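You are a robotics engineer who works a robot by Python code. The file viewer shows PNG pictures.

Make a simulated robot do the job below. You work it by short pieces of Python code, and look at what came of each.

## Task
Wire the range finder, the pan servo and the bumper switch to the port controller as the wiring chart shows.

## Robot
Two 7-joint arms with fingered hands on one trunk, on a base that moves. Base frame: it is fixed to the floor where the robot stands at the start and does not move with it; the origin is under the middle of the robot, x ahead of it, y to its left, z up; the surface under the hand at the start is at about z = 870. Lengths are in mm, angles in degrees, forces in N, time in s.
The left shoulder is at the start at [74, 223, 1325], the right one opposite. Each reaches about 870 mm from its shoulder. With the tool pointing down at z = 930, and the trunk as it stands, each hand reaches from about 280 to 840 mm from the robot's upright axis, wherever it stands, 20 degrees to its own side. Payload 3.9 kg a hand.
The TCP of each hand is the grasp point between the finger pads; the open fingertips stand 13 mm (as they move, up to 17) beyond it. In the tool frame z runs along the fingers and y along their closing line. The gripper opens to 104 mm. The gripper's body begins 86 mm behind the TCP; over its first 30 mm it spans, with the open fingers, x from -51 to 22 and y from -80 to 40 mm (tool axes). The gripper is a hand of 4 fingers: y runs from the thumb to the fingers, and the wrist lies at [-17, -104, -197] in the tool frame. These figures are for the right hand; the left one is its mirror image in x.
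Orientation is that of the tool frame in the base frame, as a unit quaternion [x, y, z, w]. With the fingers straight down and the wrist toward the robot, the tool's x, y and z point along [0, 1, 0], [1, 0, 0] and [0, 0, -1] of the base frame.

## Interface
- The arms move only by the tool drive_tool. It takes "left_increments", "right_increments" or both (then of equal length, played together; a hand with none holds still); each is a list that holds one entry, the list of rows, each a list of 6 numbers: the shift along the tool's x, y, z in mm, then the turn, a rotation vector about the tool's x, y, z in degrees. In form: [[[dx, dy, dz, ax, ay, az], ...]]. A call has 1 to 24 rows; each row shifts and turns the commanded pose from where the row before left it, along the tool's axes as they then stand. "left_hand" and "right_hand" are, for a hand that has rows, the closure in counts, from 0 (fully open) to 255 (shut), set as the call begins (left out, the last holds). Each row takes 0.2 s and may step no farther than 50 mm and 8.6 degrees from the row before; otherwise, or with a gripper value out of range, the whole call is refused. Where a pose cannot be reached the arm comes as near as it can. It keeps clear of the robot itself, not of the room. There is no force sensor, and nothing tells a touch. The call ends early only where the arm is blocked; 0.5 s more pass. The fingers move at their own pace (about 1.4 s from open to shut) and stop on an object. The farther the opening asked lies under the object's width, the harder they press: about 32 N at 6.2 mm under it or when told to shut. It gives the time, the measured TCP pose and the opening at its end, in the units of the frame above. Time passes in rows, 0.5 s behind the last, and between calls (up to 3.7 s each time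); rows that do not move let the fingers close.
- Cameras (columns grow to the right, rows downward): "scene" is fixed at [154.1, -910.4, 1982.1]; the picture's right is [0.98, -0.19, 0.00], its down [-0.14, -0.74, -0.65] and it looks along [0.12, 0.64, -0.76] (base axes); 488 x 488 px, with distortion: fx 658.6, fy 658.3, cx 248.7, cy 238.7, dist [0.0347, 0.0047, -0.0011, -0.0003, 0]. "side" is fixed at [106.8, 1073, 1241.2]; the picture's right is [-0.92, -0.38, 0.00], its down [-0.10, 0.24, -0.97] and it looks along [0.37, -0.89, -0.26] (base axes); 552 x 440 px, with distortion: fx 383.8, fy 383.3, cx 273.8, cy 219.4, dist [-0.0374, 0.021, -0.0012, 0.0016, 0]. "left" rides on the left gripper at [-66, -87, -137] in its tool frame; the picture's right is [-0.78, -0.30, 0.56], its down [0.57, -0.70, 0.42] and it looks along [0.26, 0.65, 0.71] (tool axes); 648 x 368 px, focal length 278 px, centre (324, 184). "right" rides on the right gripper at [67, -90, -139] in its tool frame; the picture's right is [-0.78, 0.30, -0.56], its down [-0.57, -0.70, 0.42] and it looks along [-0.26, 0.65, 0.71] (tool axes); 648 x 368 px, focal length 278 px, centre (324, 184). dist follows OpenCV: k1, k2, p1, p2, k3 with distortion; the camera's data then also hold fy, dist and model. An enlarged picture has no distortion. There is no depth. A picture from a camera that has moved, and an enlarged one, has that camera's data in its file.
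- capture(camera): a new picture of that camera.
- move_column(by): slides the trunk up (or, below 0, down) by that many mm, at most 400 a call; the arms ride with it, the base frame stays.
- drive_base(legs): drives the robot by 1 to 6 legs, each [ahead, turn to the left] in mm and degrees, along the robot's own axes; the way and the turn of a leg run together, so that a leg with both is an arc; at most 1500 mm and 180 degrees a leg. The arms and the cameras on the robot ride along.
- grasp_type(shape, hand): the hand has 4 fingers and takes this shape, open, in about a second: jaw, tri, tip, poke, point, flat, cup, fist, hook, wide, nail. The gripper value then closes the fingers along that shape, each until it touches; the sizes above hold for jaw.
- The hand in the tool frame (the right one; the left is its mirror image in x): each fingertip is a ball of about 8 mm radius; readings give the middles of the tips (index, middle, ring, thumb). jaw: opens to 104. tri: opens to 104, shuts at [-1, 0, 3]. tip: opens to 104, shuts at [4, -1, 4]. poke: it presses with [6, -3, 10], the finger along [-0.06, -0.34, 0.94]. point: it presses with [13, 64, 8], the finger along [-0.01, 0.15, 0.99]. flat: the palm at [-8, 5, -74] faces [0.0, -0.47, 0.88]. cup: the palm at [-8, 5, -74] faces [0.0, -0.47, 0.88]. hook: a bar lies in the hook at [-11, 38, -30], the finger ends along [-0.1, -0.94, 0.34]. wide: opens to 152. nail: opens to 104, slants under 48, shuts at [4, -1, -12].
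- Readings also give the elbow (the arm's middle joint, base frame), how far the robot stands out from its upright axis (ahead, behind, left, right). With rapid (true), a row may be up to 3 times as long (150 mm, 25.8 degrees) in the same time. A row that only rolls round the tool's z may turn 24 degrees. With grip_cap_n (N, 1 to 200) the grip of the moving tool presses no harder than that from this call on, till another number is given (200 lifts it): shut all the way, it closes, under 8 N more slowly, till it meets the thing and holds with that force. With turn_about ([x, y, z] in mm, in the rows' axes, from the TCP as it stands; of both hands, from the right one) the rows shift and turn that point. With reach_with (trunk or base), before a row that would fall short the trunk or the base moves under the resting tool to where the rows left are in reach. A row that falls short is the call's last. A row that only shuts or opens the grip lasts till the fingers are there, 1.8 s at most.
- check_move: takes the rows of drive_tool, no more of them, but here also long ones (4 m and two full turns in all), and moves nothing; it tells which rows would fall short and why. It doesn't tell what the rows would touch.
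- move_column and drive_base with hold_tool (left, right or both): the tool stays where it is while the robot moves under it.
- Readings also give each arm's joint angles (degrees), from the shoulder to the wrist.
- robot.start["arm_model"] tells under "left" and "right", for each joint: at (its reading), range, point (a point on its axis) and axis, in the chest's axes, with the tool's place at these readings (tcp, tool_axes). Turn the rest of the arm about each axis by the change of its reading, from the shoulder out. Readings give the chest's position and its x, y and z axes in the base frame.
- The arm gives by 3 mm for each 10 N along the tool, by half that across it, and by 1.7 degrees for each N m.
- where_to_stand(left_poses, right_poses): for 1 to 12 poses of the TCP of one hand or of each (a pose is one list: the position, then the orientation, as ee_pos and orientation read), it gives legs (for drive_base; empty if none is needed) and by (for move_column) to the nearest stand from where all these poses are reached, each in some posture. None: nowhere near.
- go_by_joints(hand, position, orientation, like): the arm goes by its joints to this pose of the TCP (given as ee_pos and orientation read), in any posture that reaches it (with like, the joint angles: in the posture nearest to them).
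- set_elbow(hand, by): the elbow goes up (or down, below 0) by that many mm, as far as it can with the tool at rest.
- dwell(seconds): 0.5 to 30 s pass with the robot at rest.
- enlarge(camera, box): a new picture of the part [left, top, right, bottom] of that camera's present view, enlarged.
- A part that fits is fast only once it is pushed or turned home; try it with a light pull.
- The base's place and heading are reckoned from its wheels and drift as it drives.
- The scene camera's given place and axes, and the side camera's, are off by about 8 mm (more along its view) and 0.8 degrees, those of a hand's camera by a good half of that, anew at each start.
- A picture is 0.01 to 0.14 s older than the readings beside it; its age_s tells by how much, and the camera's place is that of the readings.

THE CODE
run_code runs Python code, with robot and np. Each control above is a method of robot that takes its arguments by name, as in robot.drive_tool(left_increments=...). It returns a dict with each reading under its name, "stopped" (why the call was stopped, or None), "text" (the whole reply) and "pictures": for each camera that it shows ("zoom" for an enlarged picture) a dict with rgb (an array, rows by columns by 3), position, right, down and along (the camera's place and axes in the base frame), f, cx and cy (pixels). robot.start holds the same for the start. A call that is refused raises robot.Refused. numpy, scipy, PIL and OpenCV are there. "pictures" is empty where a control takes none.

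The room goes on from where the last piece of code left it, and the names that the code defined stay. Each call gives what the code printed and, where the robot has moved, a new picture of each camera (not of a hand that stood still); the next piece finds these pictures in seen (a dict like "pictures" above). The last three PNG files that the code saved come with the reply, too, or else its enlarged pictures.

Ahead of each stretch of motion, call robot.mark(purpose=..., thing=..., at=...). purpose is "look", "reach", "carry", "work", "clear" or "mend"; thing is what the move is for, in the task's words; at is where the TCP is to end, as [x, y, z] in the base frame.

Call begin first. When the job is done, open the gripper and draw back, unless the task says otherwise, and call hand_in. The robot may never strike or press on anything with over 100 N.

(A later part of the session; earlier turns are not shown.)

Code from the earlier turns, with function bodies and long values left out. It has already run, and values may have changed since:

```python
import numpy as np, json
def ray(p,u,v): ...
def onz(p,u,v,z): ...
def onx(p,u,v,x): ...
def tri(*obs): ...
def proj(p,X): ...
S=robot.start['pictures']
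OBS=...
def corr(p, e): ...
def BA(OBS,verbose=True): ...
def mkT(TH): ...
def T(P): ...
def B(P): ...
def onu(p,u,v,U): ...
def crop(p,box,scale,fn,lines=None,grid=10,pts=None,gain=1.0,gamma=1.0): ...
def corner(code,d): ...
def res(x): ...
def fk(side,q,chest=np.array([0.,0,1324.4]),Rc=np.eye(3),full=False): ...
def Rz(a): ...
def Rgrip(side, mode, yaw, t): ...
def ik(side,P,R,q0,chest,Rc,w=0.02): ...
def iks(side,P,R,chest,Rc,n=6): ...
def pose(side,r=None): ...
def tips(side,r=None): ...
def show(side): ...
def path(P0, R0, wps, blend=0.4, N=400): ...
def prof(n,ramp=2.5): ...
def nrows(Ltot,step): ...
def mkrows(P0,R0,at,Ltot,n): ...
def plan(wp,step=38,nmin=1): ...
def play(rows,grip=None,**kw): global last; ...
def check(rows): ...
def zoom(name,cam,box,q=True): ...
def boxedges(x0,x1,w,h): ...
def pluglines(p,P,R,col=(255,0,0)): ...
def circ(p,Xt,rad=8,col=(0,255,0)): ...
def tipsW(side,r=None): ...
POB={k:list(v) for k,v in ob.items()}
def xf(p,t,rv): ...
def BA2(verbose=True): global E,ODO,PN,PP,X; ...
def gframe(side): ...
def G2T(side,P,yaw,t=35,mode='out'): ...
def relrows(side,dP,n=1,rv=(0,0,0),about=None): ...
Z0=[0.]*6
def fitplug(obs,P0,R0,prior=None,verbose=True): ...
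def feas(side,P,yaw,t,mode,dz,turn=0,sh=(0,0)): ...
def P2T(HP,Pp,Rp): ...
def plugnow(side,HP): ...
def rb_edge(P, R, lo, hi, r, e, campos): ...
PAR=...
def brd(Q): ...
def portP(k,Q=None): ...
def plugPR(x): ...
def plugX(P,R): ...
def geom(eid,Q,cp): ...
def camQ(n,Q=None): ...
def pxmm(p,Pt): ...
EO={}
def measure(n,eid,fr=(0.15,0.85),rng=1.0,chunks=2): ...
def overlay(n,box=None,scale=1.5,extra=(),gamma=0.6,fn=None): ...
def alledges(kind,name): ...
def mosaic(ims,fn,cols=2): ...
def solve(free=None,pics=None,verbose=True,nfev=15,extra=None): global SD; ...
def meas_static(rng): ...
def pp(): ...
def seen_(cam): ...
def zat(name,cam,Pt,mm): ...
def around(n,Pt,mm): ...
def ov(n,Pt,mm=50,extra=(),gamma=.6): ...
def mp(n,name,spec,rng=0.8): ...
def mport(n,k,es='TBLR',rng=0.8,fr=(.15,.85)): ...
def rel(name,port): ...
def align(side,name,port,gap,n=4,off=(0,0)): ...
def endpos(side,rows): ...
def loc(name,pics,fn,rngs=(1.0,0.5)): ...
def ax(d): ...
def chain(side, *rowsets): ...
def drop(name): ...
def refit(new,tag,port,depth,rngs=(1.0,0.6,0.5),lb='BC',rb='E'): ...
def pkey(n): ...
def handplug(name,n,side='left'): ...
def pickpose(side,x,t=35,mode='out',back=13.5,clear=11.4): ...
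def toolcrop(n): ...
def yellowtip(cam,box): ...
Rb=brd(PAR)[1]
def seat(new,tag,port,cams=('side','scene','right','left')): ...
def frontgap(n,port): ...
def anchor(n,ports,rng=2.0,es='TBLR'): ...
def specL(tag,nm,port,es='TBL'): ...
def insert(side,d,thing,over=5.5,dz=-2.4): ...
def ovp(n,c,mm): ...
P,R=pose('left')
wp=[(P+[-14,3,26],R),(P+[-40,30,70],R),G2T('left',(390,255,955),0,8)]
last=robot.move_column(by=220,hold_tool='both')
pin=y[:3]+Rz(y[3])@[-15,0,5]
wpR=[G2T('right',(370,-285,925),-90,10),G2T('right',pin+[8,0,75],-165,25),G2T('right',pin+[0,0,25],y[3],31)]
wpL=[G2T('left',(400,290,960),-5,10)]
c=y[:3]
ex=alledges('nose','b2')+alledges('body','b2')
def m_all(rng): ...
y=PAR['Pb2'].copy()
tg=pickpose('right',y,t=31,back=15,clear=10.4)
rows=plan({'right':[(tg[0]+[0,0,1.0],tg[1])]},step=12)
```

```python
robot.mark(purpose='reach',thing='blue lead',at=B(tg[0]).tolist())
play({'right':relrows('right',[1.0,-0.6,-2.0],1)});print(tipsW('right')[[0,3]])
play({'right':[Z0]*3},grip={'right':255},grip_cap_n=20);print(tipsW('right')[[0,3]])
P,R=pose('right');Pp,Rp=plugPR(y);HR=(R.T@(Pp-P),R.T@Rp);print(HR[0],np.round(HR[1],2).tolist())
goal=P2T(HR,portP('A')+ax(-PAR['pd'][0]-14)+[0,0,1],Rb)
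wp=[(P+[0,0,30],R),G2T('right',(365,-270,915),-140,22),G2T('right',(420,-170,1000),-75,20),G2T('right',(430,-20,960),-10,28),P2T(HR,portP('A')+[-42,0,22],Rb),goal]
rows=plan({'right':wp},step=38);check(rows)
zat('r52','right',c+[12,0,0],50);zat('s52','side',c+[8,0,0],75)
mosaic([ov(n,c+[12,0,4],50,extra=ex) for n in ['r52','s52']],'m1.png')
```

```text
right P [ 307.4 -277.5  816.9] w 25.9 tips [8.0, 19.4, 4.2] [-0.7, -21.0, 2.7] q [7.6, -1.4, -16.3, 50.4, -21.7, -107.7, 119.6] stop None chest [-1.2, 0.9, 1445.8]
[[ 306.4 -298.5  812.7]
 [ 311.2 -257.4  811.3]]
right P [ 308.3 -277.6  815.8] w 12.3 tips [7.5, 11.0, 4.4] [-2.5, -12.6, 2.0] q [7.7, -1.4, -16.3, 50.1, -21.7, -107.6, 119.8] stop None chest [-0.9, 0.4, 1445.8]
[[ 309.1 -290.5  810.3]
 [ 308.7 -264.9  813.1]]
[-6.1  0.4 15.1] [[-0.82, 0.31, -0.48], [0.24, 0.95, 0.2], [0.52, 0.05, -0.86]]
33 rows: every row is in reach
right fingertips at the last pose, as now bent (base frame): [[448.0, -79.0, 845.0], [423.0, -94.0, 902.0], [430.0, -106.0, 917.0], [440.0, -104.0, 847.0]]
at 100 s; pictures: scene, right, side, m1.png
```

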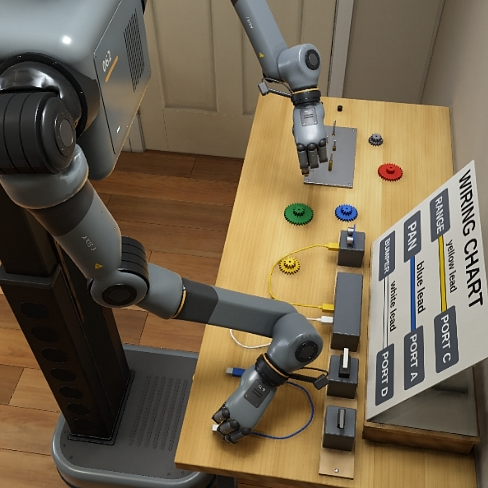

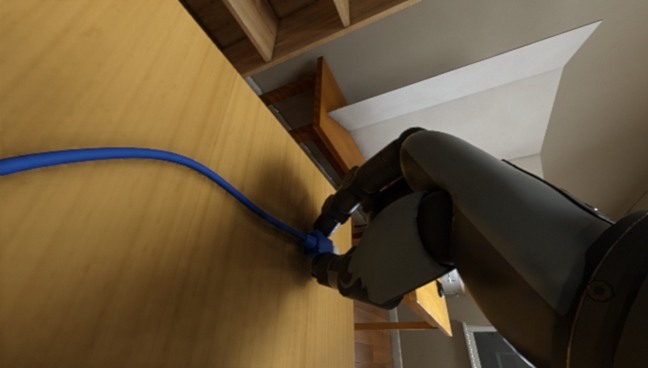

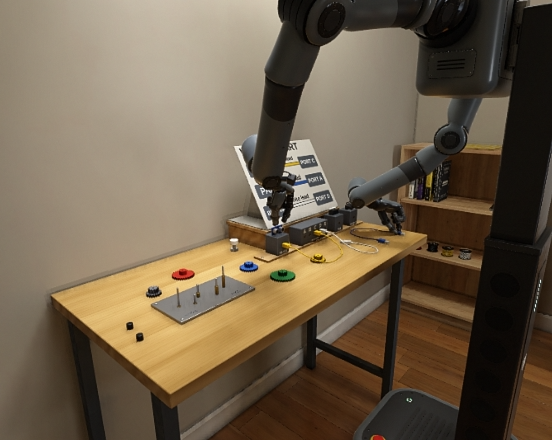

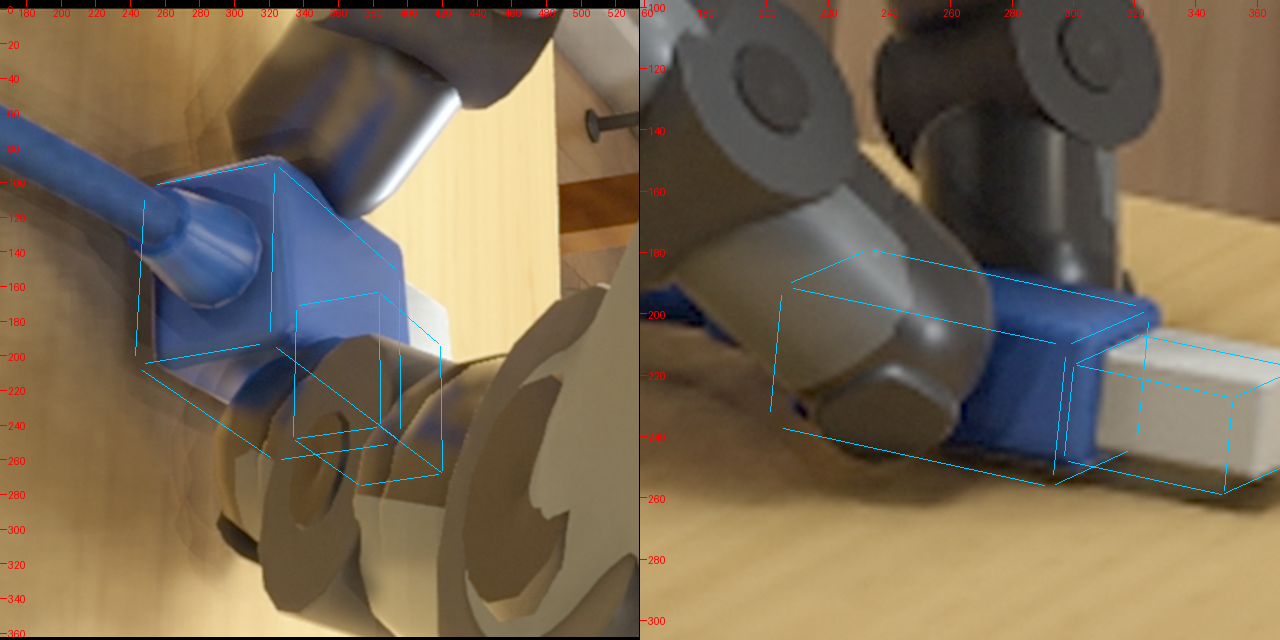

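```python
robot.mark(purpose='carry',thing='blue lead to port A',at=B(goal[0]).tolist())
play(plan({'right':wp[:4]},step=42));print([l for l in last['text'].split('\n') if 'reach' in l])
zoom('sx','side',[290,170,420,275]);zoom('cx','scene',[205,250,385,430])
```

```text
right P [433.4 -20.  964.3] w 12.1 tips [7.3, 11.1, 4.3] [1.9, -14.0, 2.1] q [15.0, 44.2, -73.0, 107.0, -24.0, -32.5, 34.2] stop None chest [0.1, 0.8, 1443.5]
[]
at 106 s; pictures: scene, right, side, 367_zoom.png, 368_zoom.png
```

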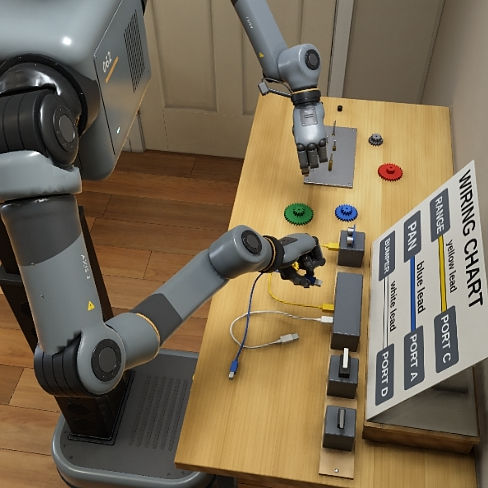

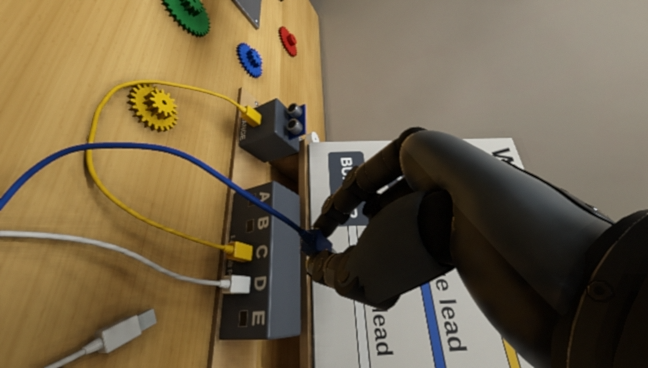

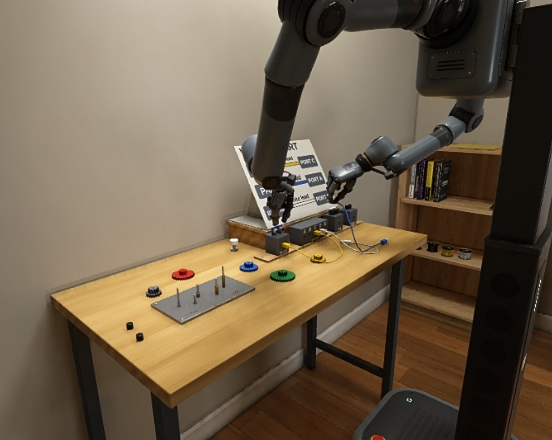

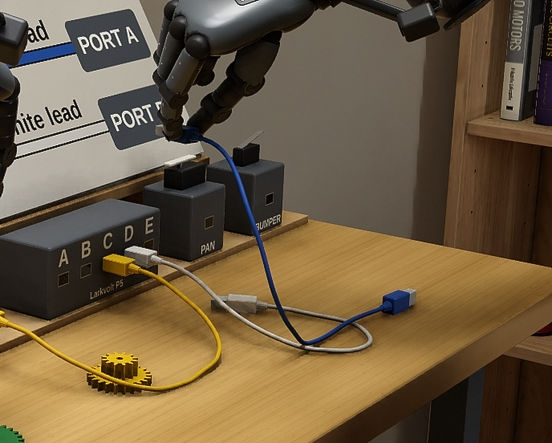

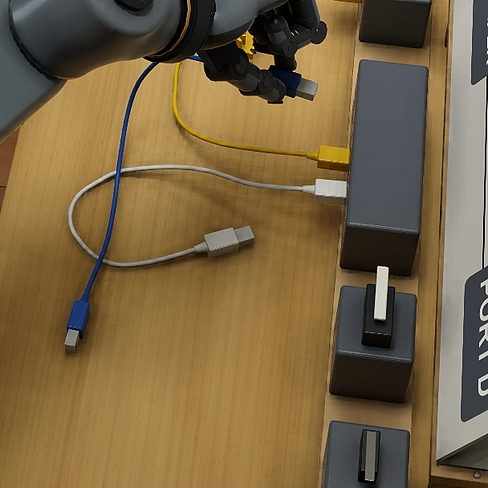

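```python
Pp,Rp=plugnow('right',HR);PAR['Pm0']=plugX(Pp,Rp);zat('c53','scene',Pp,100);zat('r53','right',Pp-Rp[:,0]*12,50);zat('s53','side',Pp,75)
ex=alledges('nose','m0')+alledges('body','m0')
mosaic([ov(n,Pp-Rp[:,0]*5,55,extra=ex) for n in ['c53','r53','s53']],'m1.png',cols=3)
wp2=[P2T(HR,portP('A')+[-45,0,25],Rb),goal]
rows=plan({'right':wp2},step=26);check(rows)
play(rows)
Pp,Rp=plugnow('right',HR);PAR['Pm1']=plugX(Pp,Rp);c=portP('A')+[-14,0,0]
zat('s54','side',c,75);zat('c54','scene',c,110);zat('r54','right',c-[18,0,0],50);zat('l54','left',c,80)
ex=alledges('nose','m1')+alledges('body','m1')+alledges('port','A')
mosaic([ov(n,c-[8,0,0],60,extra=ex) for n in ['s54','c54','r54','l54']],'m2.png')
```

```text
9 rows: every row is in reach
right fingertips at the last pose, as now bent (base frame): [[447.0, -79.0, 845.0], [420.0, -93.0, 904.0], [429.0, -104.0, 919.0], [437.0, -103.0, 845.0]]
right P [449.6  59.7 849.7] w 13.4 tips [7.2, 11.4, 3.2] [-0.6, -14.2, 1.9] q [7.8, 16.0, -60.2, 67.2, -47.2, -5.7, 32.7] stop None chest [0.1, 0.9, 1443.5]
at 109 s; pictures: scene, right, side, m1.png, m2.png
```

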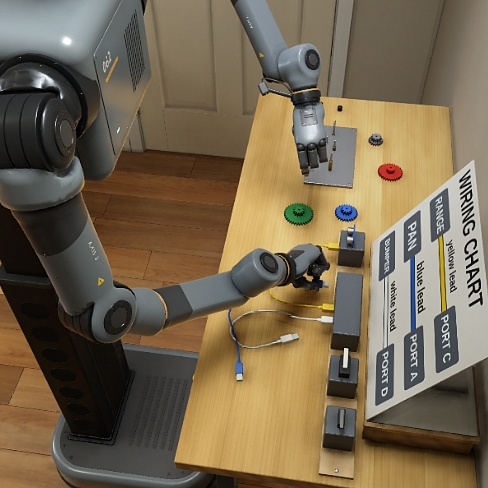

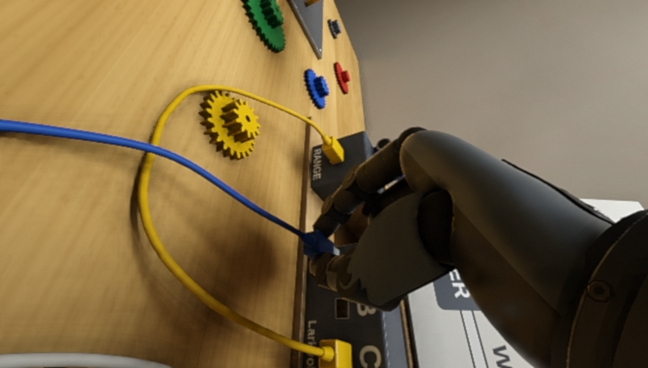

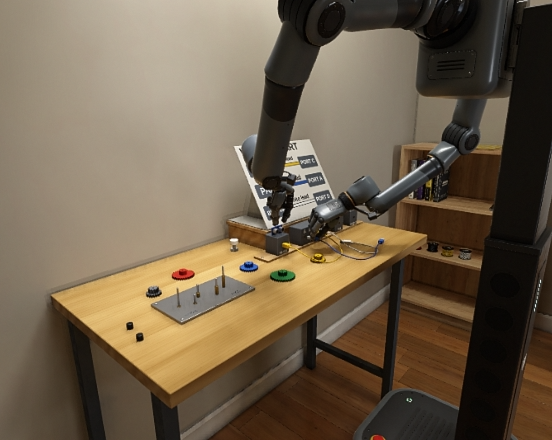

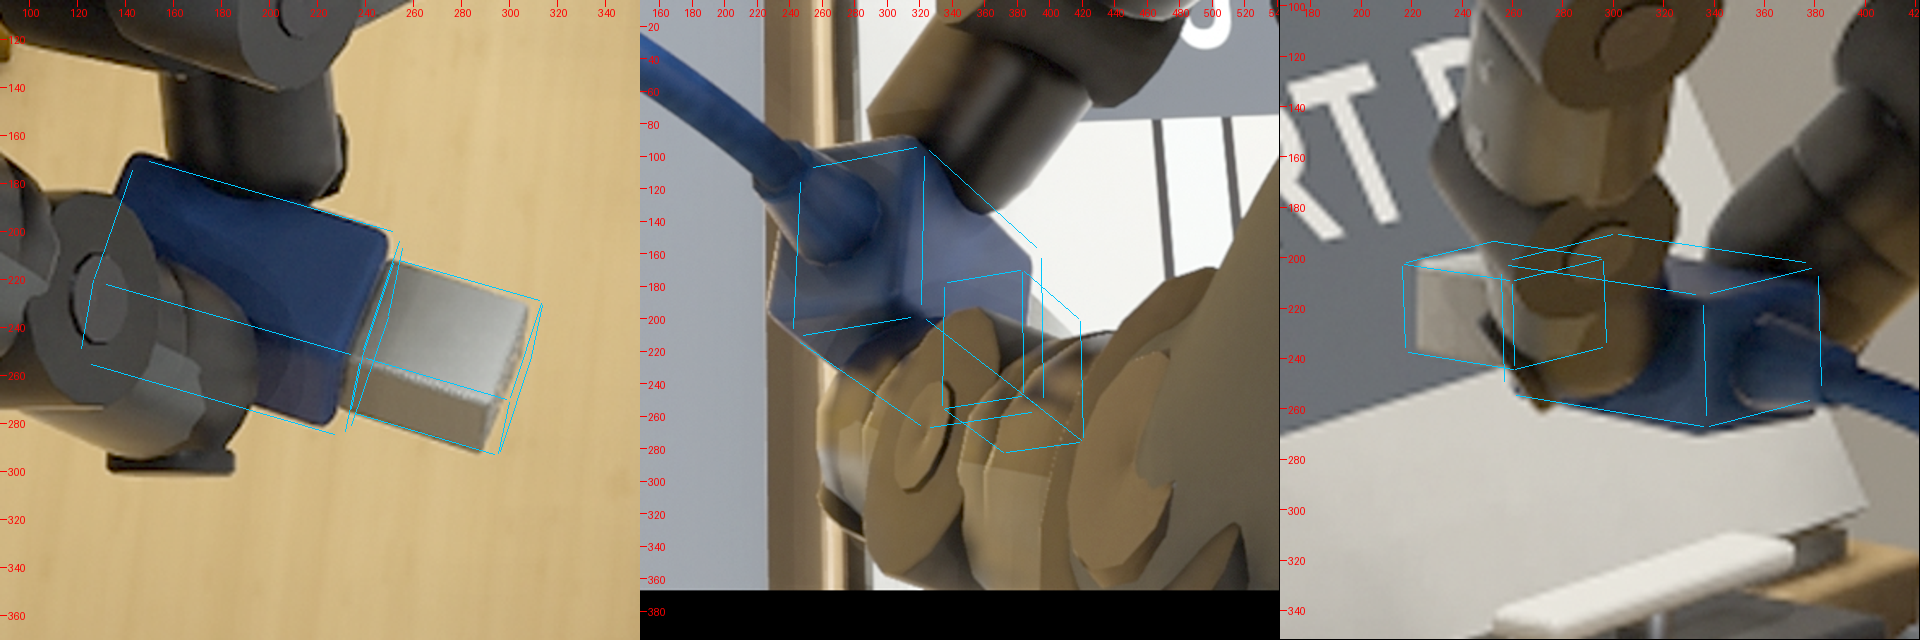

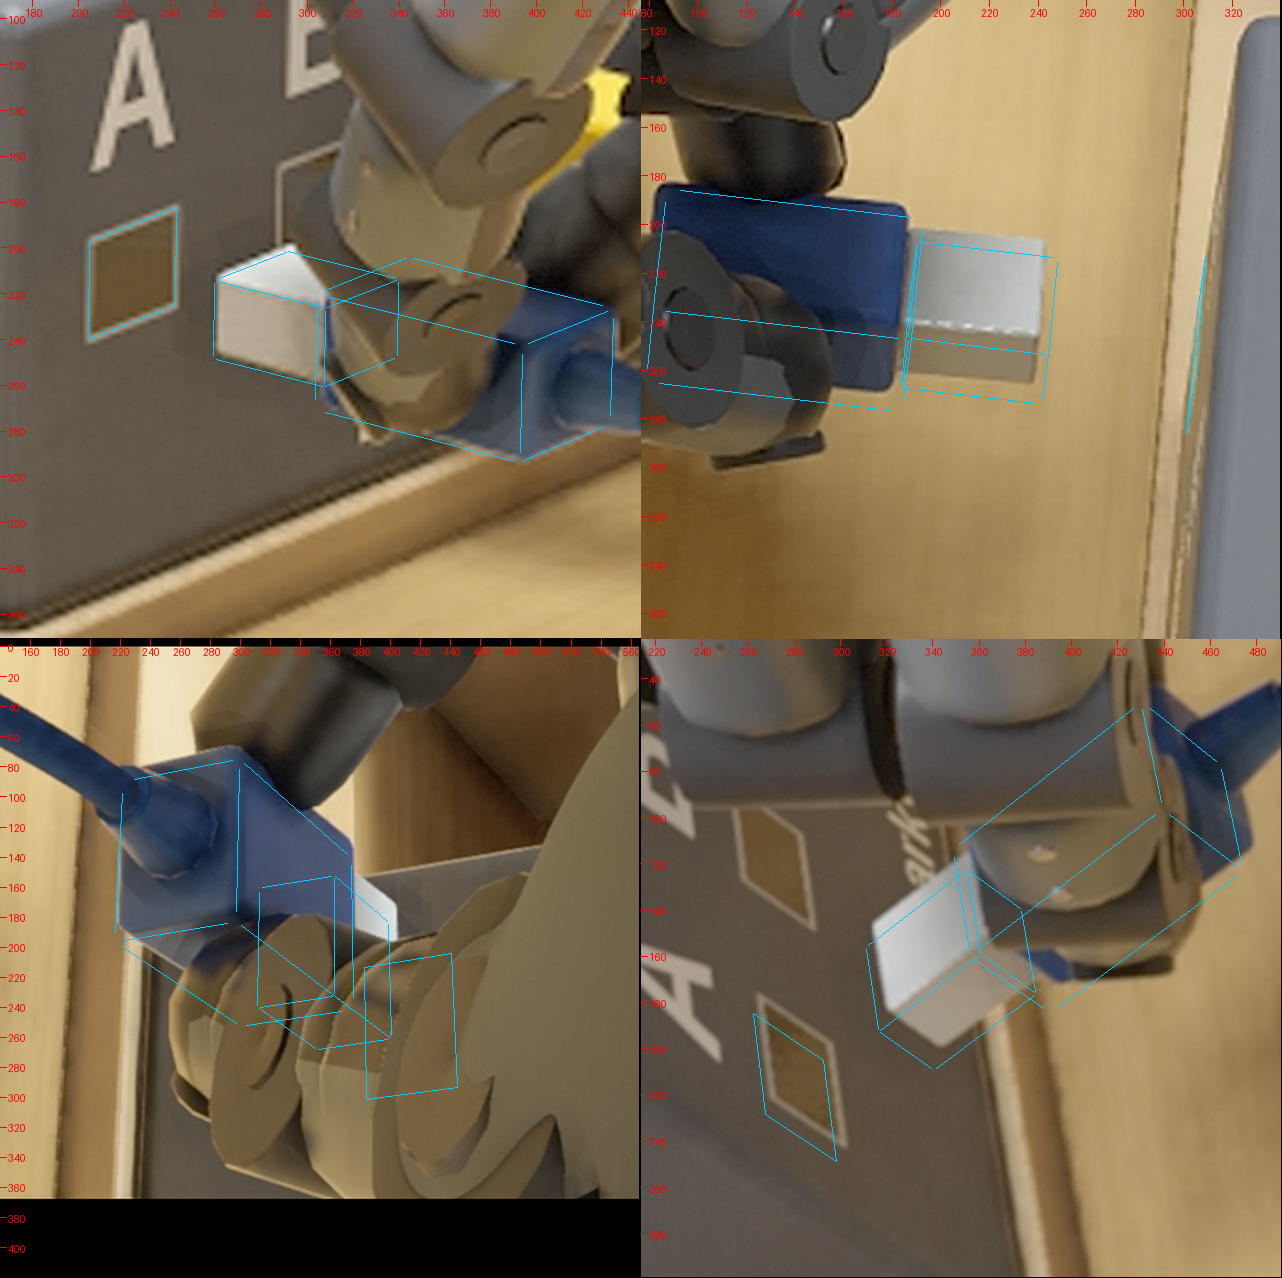

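```python
PAR['Pm1']=PAR['Pm1']+[-1.0,1.0,0.6,1.5,0,0]
PAR[('N',pkey('l54'))]=np.zeros(6);OBS['A'].append(('l54',284,209));solve([('N',pkey('l54'))],pics={'l54'},verbose=False);OBS['A'].pop()
anchor('l54','A',1.2);mport('l54','B','TBL');zoom('r54b','right',[300,270,380,340]);anchor('r54b','B',1.8)
def specR(tag,nm,port,es='TBL'):
    def f(rng):
        mp('s'+tag,nm,'nFL nFT nLT:.45,.95 nLB:.45,.95 bLB:.03,.25',rng);mport('s'+tag,port,es,rng)
        mp('c'+tag,nm,'nFT nFR nLT nRT nRB bRB:.75,.95 bLT:.75,.95',rng)
        mp('l'+tag,nm,'nFT nFL nLB:.5,.95 nRT:.4,.95',rng)
        mp('r'+tag,nm,'bKL:.5,.9 bKB:.05,.4 bRB:.05,.3 bLT:.7,.98 bFT:.65,.95',rng)
    return f
loc('m1',{'s54','c54','r54','l54'},specR('54','m1','A'),(1.3,0.8,0.5));rel('m1','A')
H=handplug('m1','r54','right');print((tips('right')[[0,3]]-H[0])@H[1])
mosaic([ov(n,c-[8,0,0],60) for n in ['s54','c54','r54','l54']],'m1.png')
```

```text
med res 0.57 n 70 outliers [(('r54b', ('port', 'B', 'L')), [-0.3, 5.5])]
sd [0.05, 0.05, 0.04, 0.24, 0.17, 0.58]
tip-port [-14.79, 0.96, 1.01] ypr [0.6, -0.54, -2.62]
[[-12.9  13.    5.8]
 [-13.7 -13.8   4.2]]
at 109 s; pictures: m1.png
```

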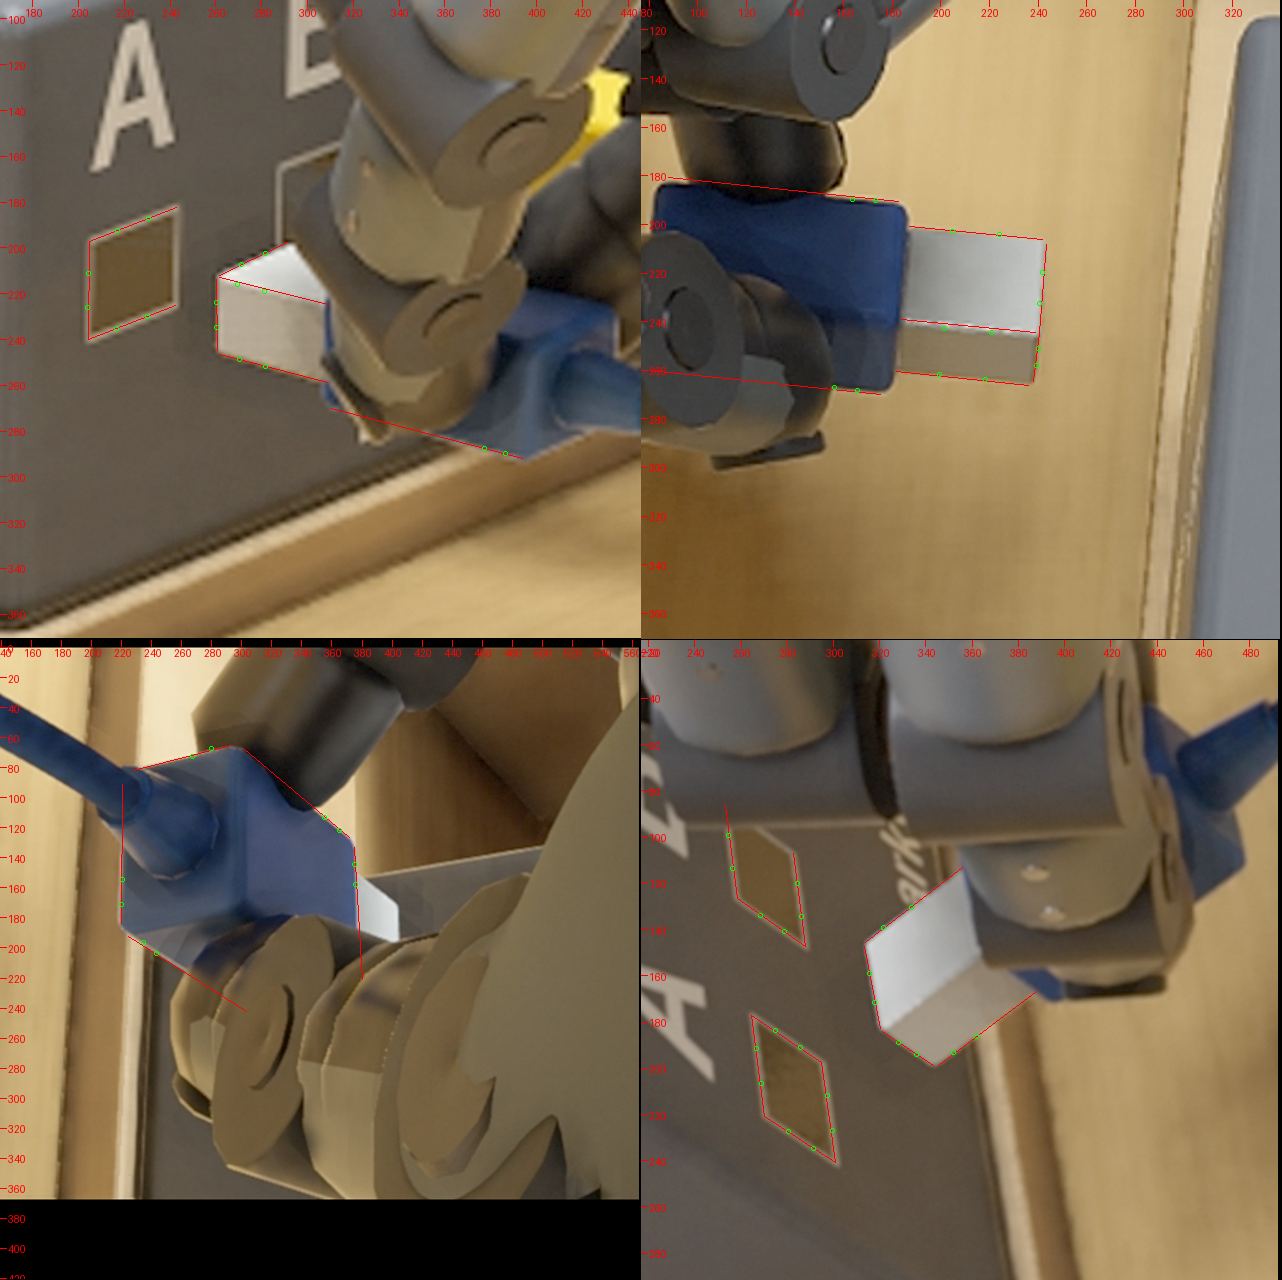

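```python
rows,pred=align('right','m1','A',2.5,n=4)
robot.mark(purpose='carry',thing='blue lead to port A',at=endpos('right',rows))
play({'right':rows})
PAR['Pm2']=pred.copy();c=portP('A')+[-6,0,0]
zat('s55','side',c,70);zat('c55','scene',c,105);zat('r55','right',c-[18,0,0],50);zat('l55','left',c,80)
PAR[('N',pkey('l55'))]=PAR[('N',pkey('l54'))].copy();anchor('l55','A',1.5,'TL');zoom('r55b','right',[300,270,380,340]);anchor('r55b','B',1.8)
loc('m2',{'s55','c55','r55','l55'},specR('55','m2','A','TL'),(1.1,0.7,0.5));d,a=rel('m2','A')
mosaic([ov(n,c-[6,0,0],50) for n in ['s55','c55','r55','l55']],'m1.png')
```

```text
right P [460.2  58.  850. ] w 13.4 tips [7.2, 11.4, 3.2] [-0.6, -14.2, 1.9] q [6.8, 13.6, -55.4, 64.3, -47.7, -0.7, 31.2] stop None chest [0.1, 0.7, 1443.5]
med res 0.8 n 58 outliers [(('r55', ('body', 'm2', 'KB')), [-0.8, 4.0])]
sd [0.07, 0.05, 0.05, 0.23, 0.17, 0.6]
tip-port [-2.85, -0.58, 0.94] ypr [-0.98, -1.67, 1.19]
at 110 s; pictures: scene, right, side, m1.png
```

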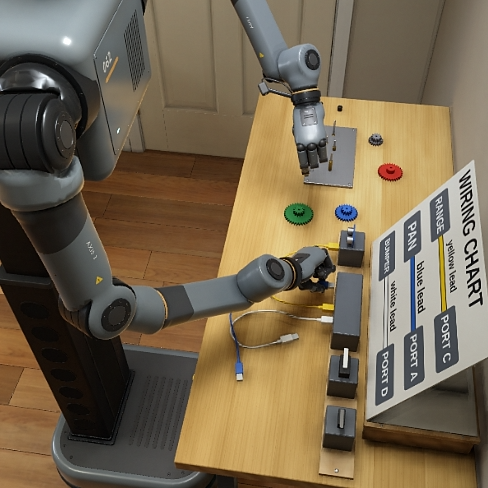

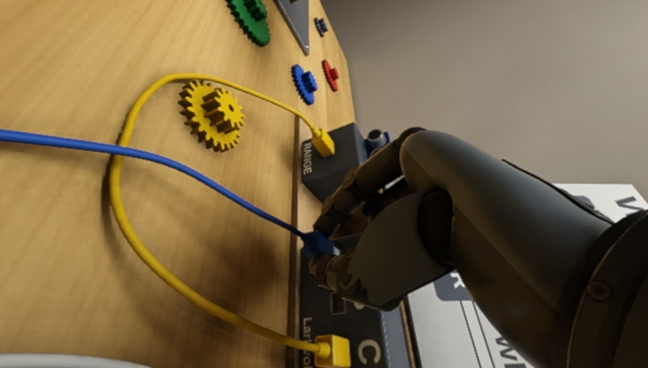

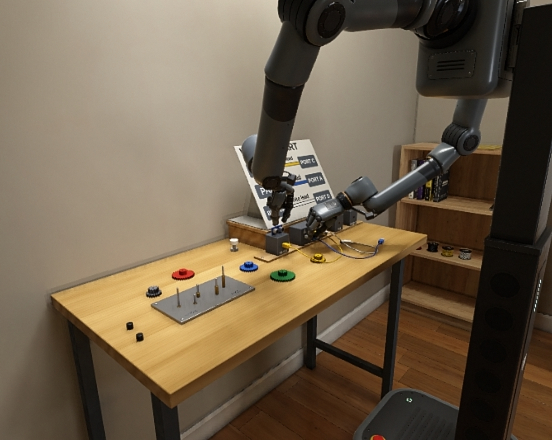

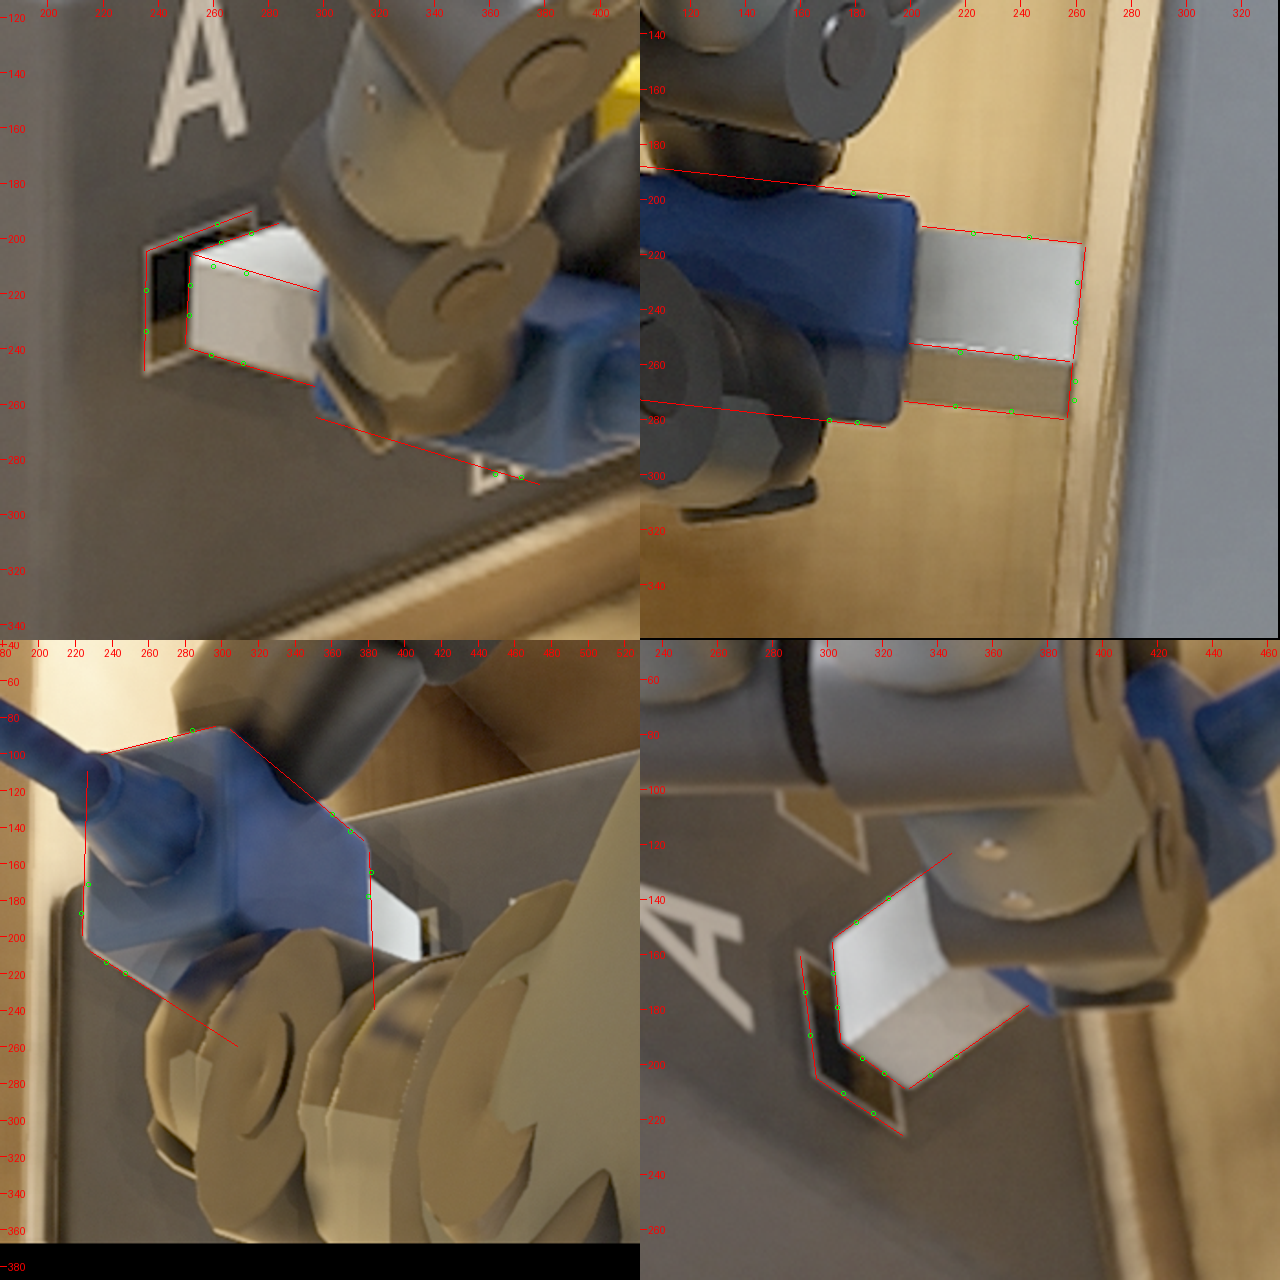

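```python
PAR['Pm2']=PAR['Pm2']+[0,0.1,0.2,0.7,1.5,-1]
def f(rng):
    specR('55','m2','A','TL')(rng);EO.pop(('s55',('body','m2','LB')),None);mp('s55','m2','bKB:.5,.9',rng)
loc('m2',{'s55','c55','r55','l55'},f,(0.6,0.5));d,a=rel('m2','A')
mosaic([ov(n,c-[6,0,0],50) for n in ['s55','c55','r55','l55']],'m1.png')
```

```text
med res 0.75 n 58 outliers [(('r55', ('body', 'm2', 'KB')), [-1.3, 3.2])]
sd [0.05, 0.05, 0.05, 0.26, 0.18, 0.6]
tip-port [-2.87, -0.57, 0.92] ypr [-0.81, -1.45, 1.34]
at 110 s; pictures: m1.png
```

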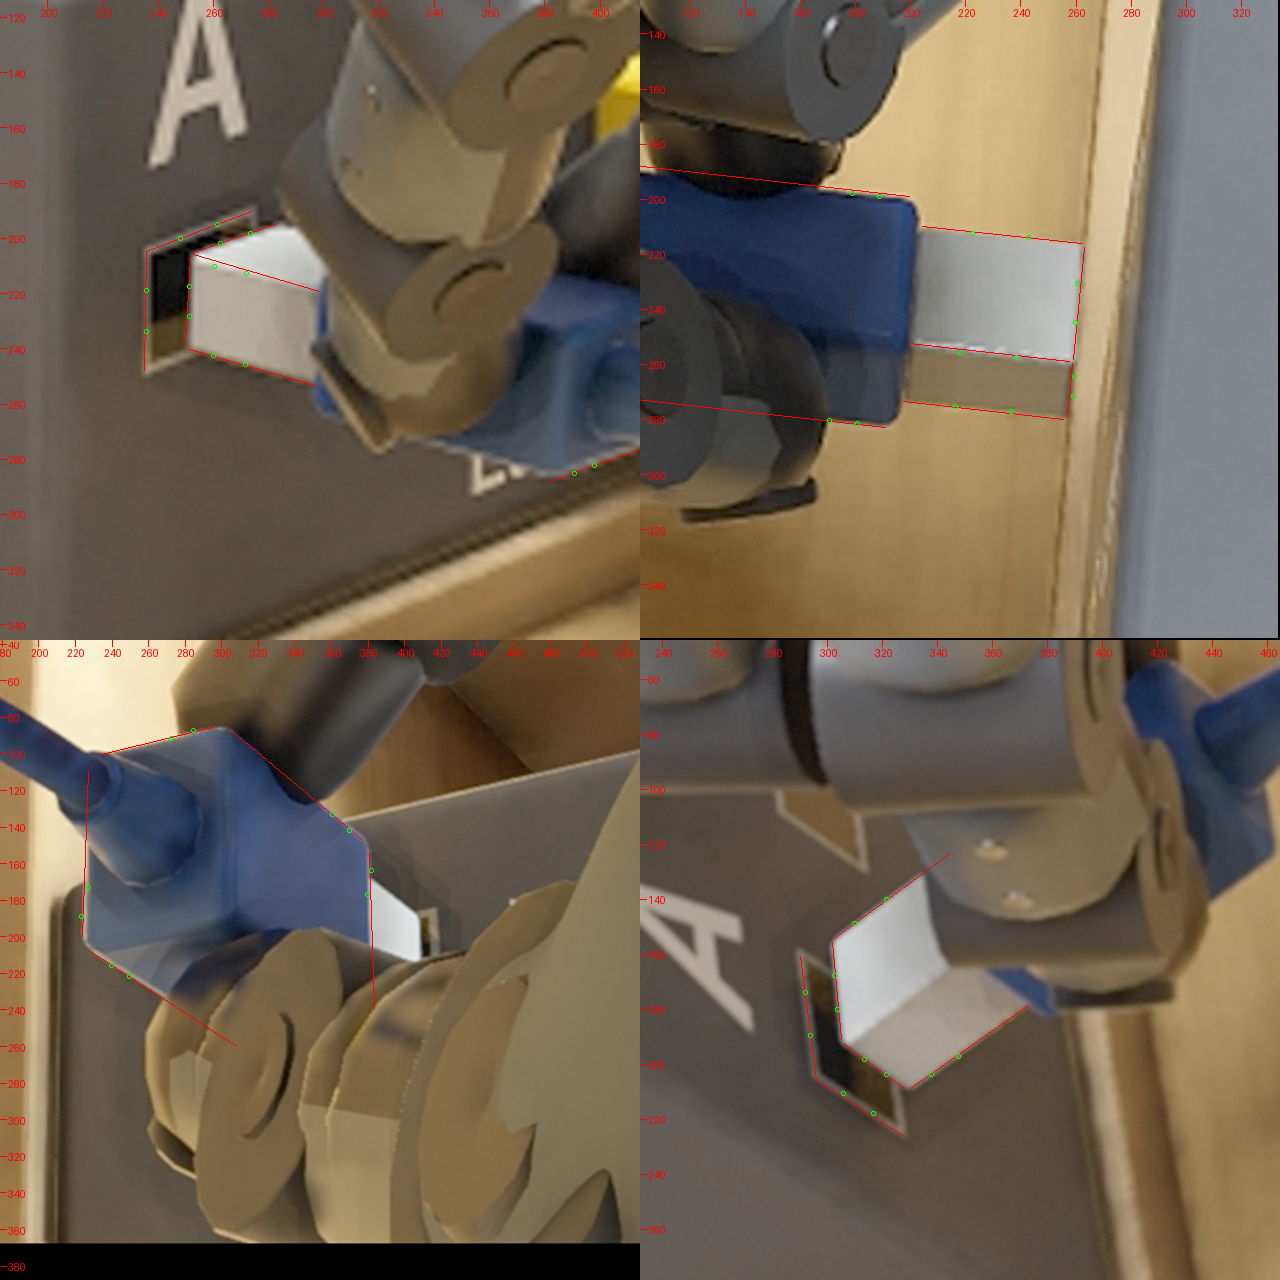

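```python
insert('right',np.array([-2.87,-0.5,0.85]),'blue lead into port A',over=5.0)
seat('m3','56','A');frontgap('c56','A')
```

```text
right P [469.   57.6 846.6] w 13.7 tips [7.2, 11.4, 3.2] [0.6, -12.7, 1.4] q [8.0, 12.4, -54.8, 61.9, -47.3, 0.3, 30.9] stop None chest [-0.2, 0.7, 1444.2]
lag 2.0372601032025006
right P [477.6  57.8 846.1] w 11.4 tips [7.3, 10.7, 2.7] [-1.8, -12.9, 1.7] q [9.4, 11.9, -54.6, 60.2, -46.7, 0.9, 31.0] stop None chest [-2.5, 0.7, 1443.4]
depth by hand 14.55899427607456 [17.4 -0.  -3.9]
c56 A gap [[0.78, 0.78, 0.72], [0.35, 0.56, 0.61]]
at 112 s; pictures: scene, right, side, m1.png
```

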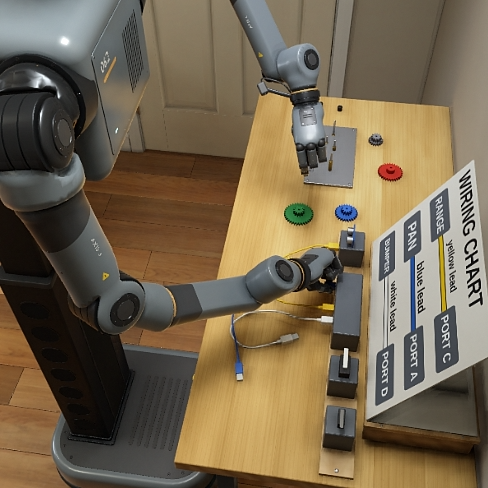

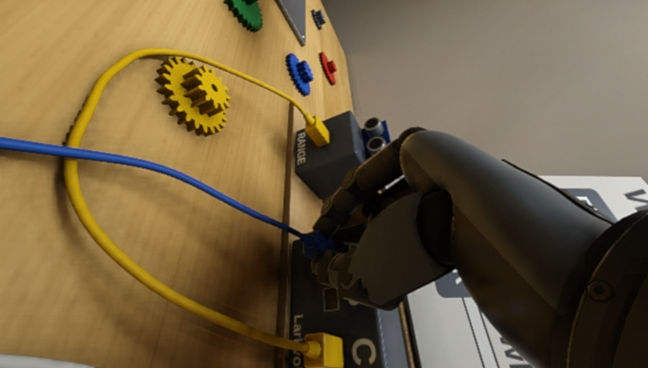

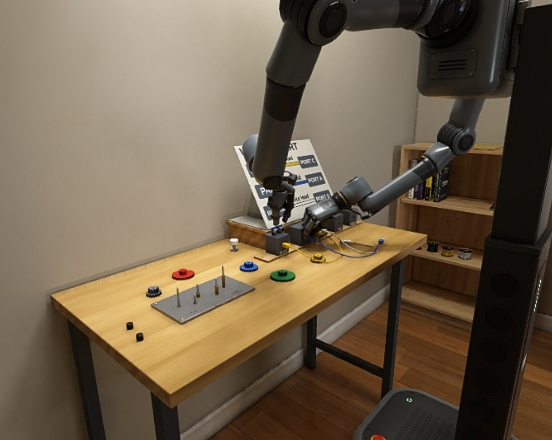

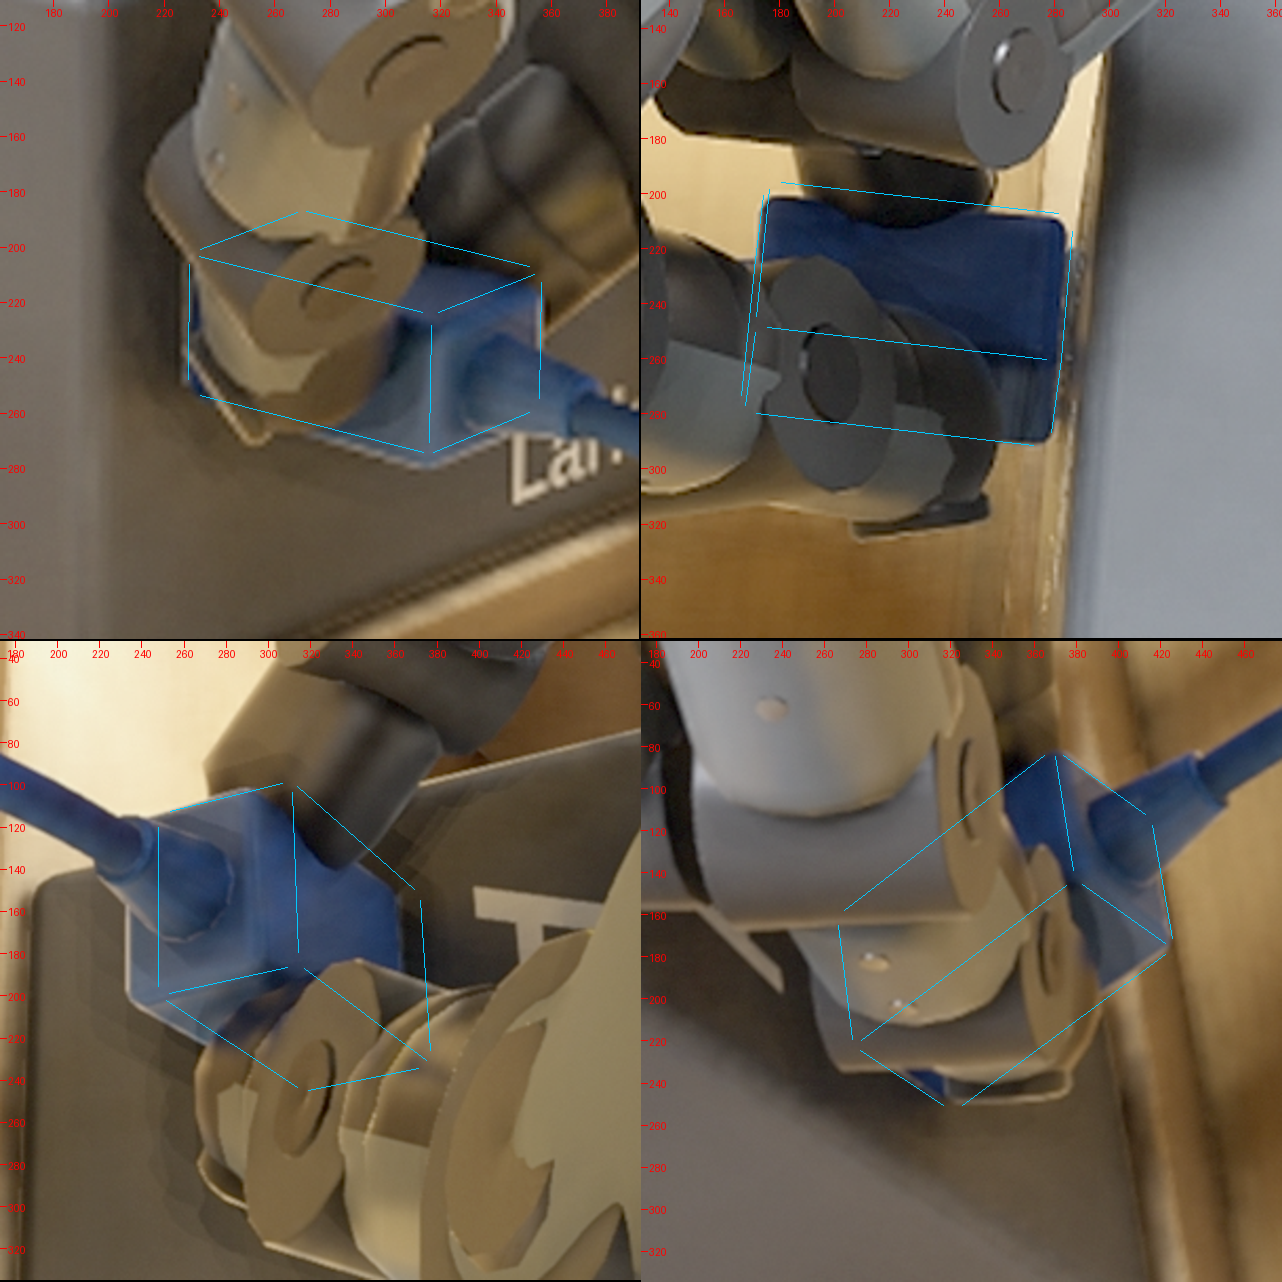

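```python
robot.mark(purpose='work',thing='blue lead into port A',at=B(pose('right')[0]+ax(0.6)).tolist())
play({'right':relrows('right',ax(1.2)+[0,0,1.6],2)});zat('c57','scene',portP('A')+[-8,0,0],105);frontgap('c57','A')
robot.mark(purpose='work',thing='blue lead in port A, light pull',at=B(pose('right')[0]).tolist())
play({'right':relrows('right',ax(-6.5)+[0,0,0.5],3)});zat('c58','scene',portP('A')+[-8,0,0],105);frontgap('c58','A')
cb=T(onz(corr(S['scene'],PAR['Escene']),239,371,808));print(cb);cw=T(onz(corr(S['scene'],PAR['Escene']),289,338,808));print(cw)
zat('c59','scene',cb,105);zat('s59','side',cb,75);zat('l59','left',cb,90);zat('c60','scene',cw,105);zat('s60','side',cw,75);zat('l60','left',cw,90)
mosaic([ov(n,portP('A')+[-4,0,0],26) for n in ['c57','c58']],'m1.png')
mosaic([ov(n,cb,60) for n in ['c59','s59','l59']]+[ov(n,cw,60) for n in ['c60','s60','l60']],'m2.png',cols=3)
```

```text
right P [479.   58.8 847.6] w 11.4 tips [7.3, 10.7, 2.7] [-1.8, -12.9, 1.7] q [9.6, 12.2, -55.0, 60.5, -46.6, 0.7, 31.4] stop None chest [-2.5, 0.9, 1443.3]
c57 A gap [[-0.12, -0.07, -0.28], [-0.13, -0.18, -0.02]]
right P [477.3  58.1 848.5] w 11.5 tips [7.3, 10.7, 2.7] [-1.8, -12.9, 1.7] q [9.1, 12.4, -54.9, 61.2, -46.7, 0.4, 31.1] stop None chest [0.6, 0.7, 1443.3]
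c58 A gap [[-0.23, -0.23], [-0.4, -0.08]]
[ 312.4 -153.9  808. ]
[403.  -63.7 808. ]
at 114 s; pictures: scene, side, m1.png, m2.png
```

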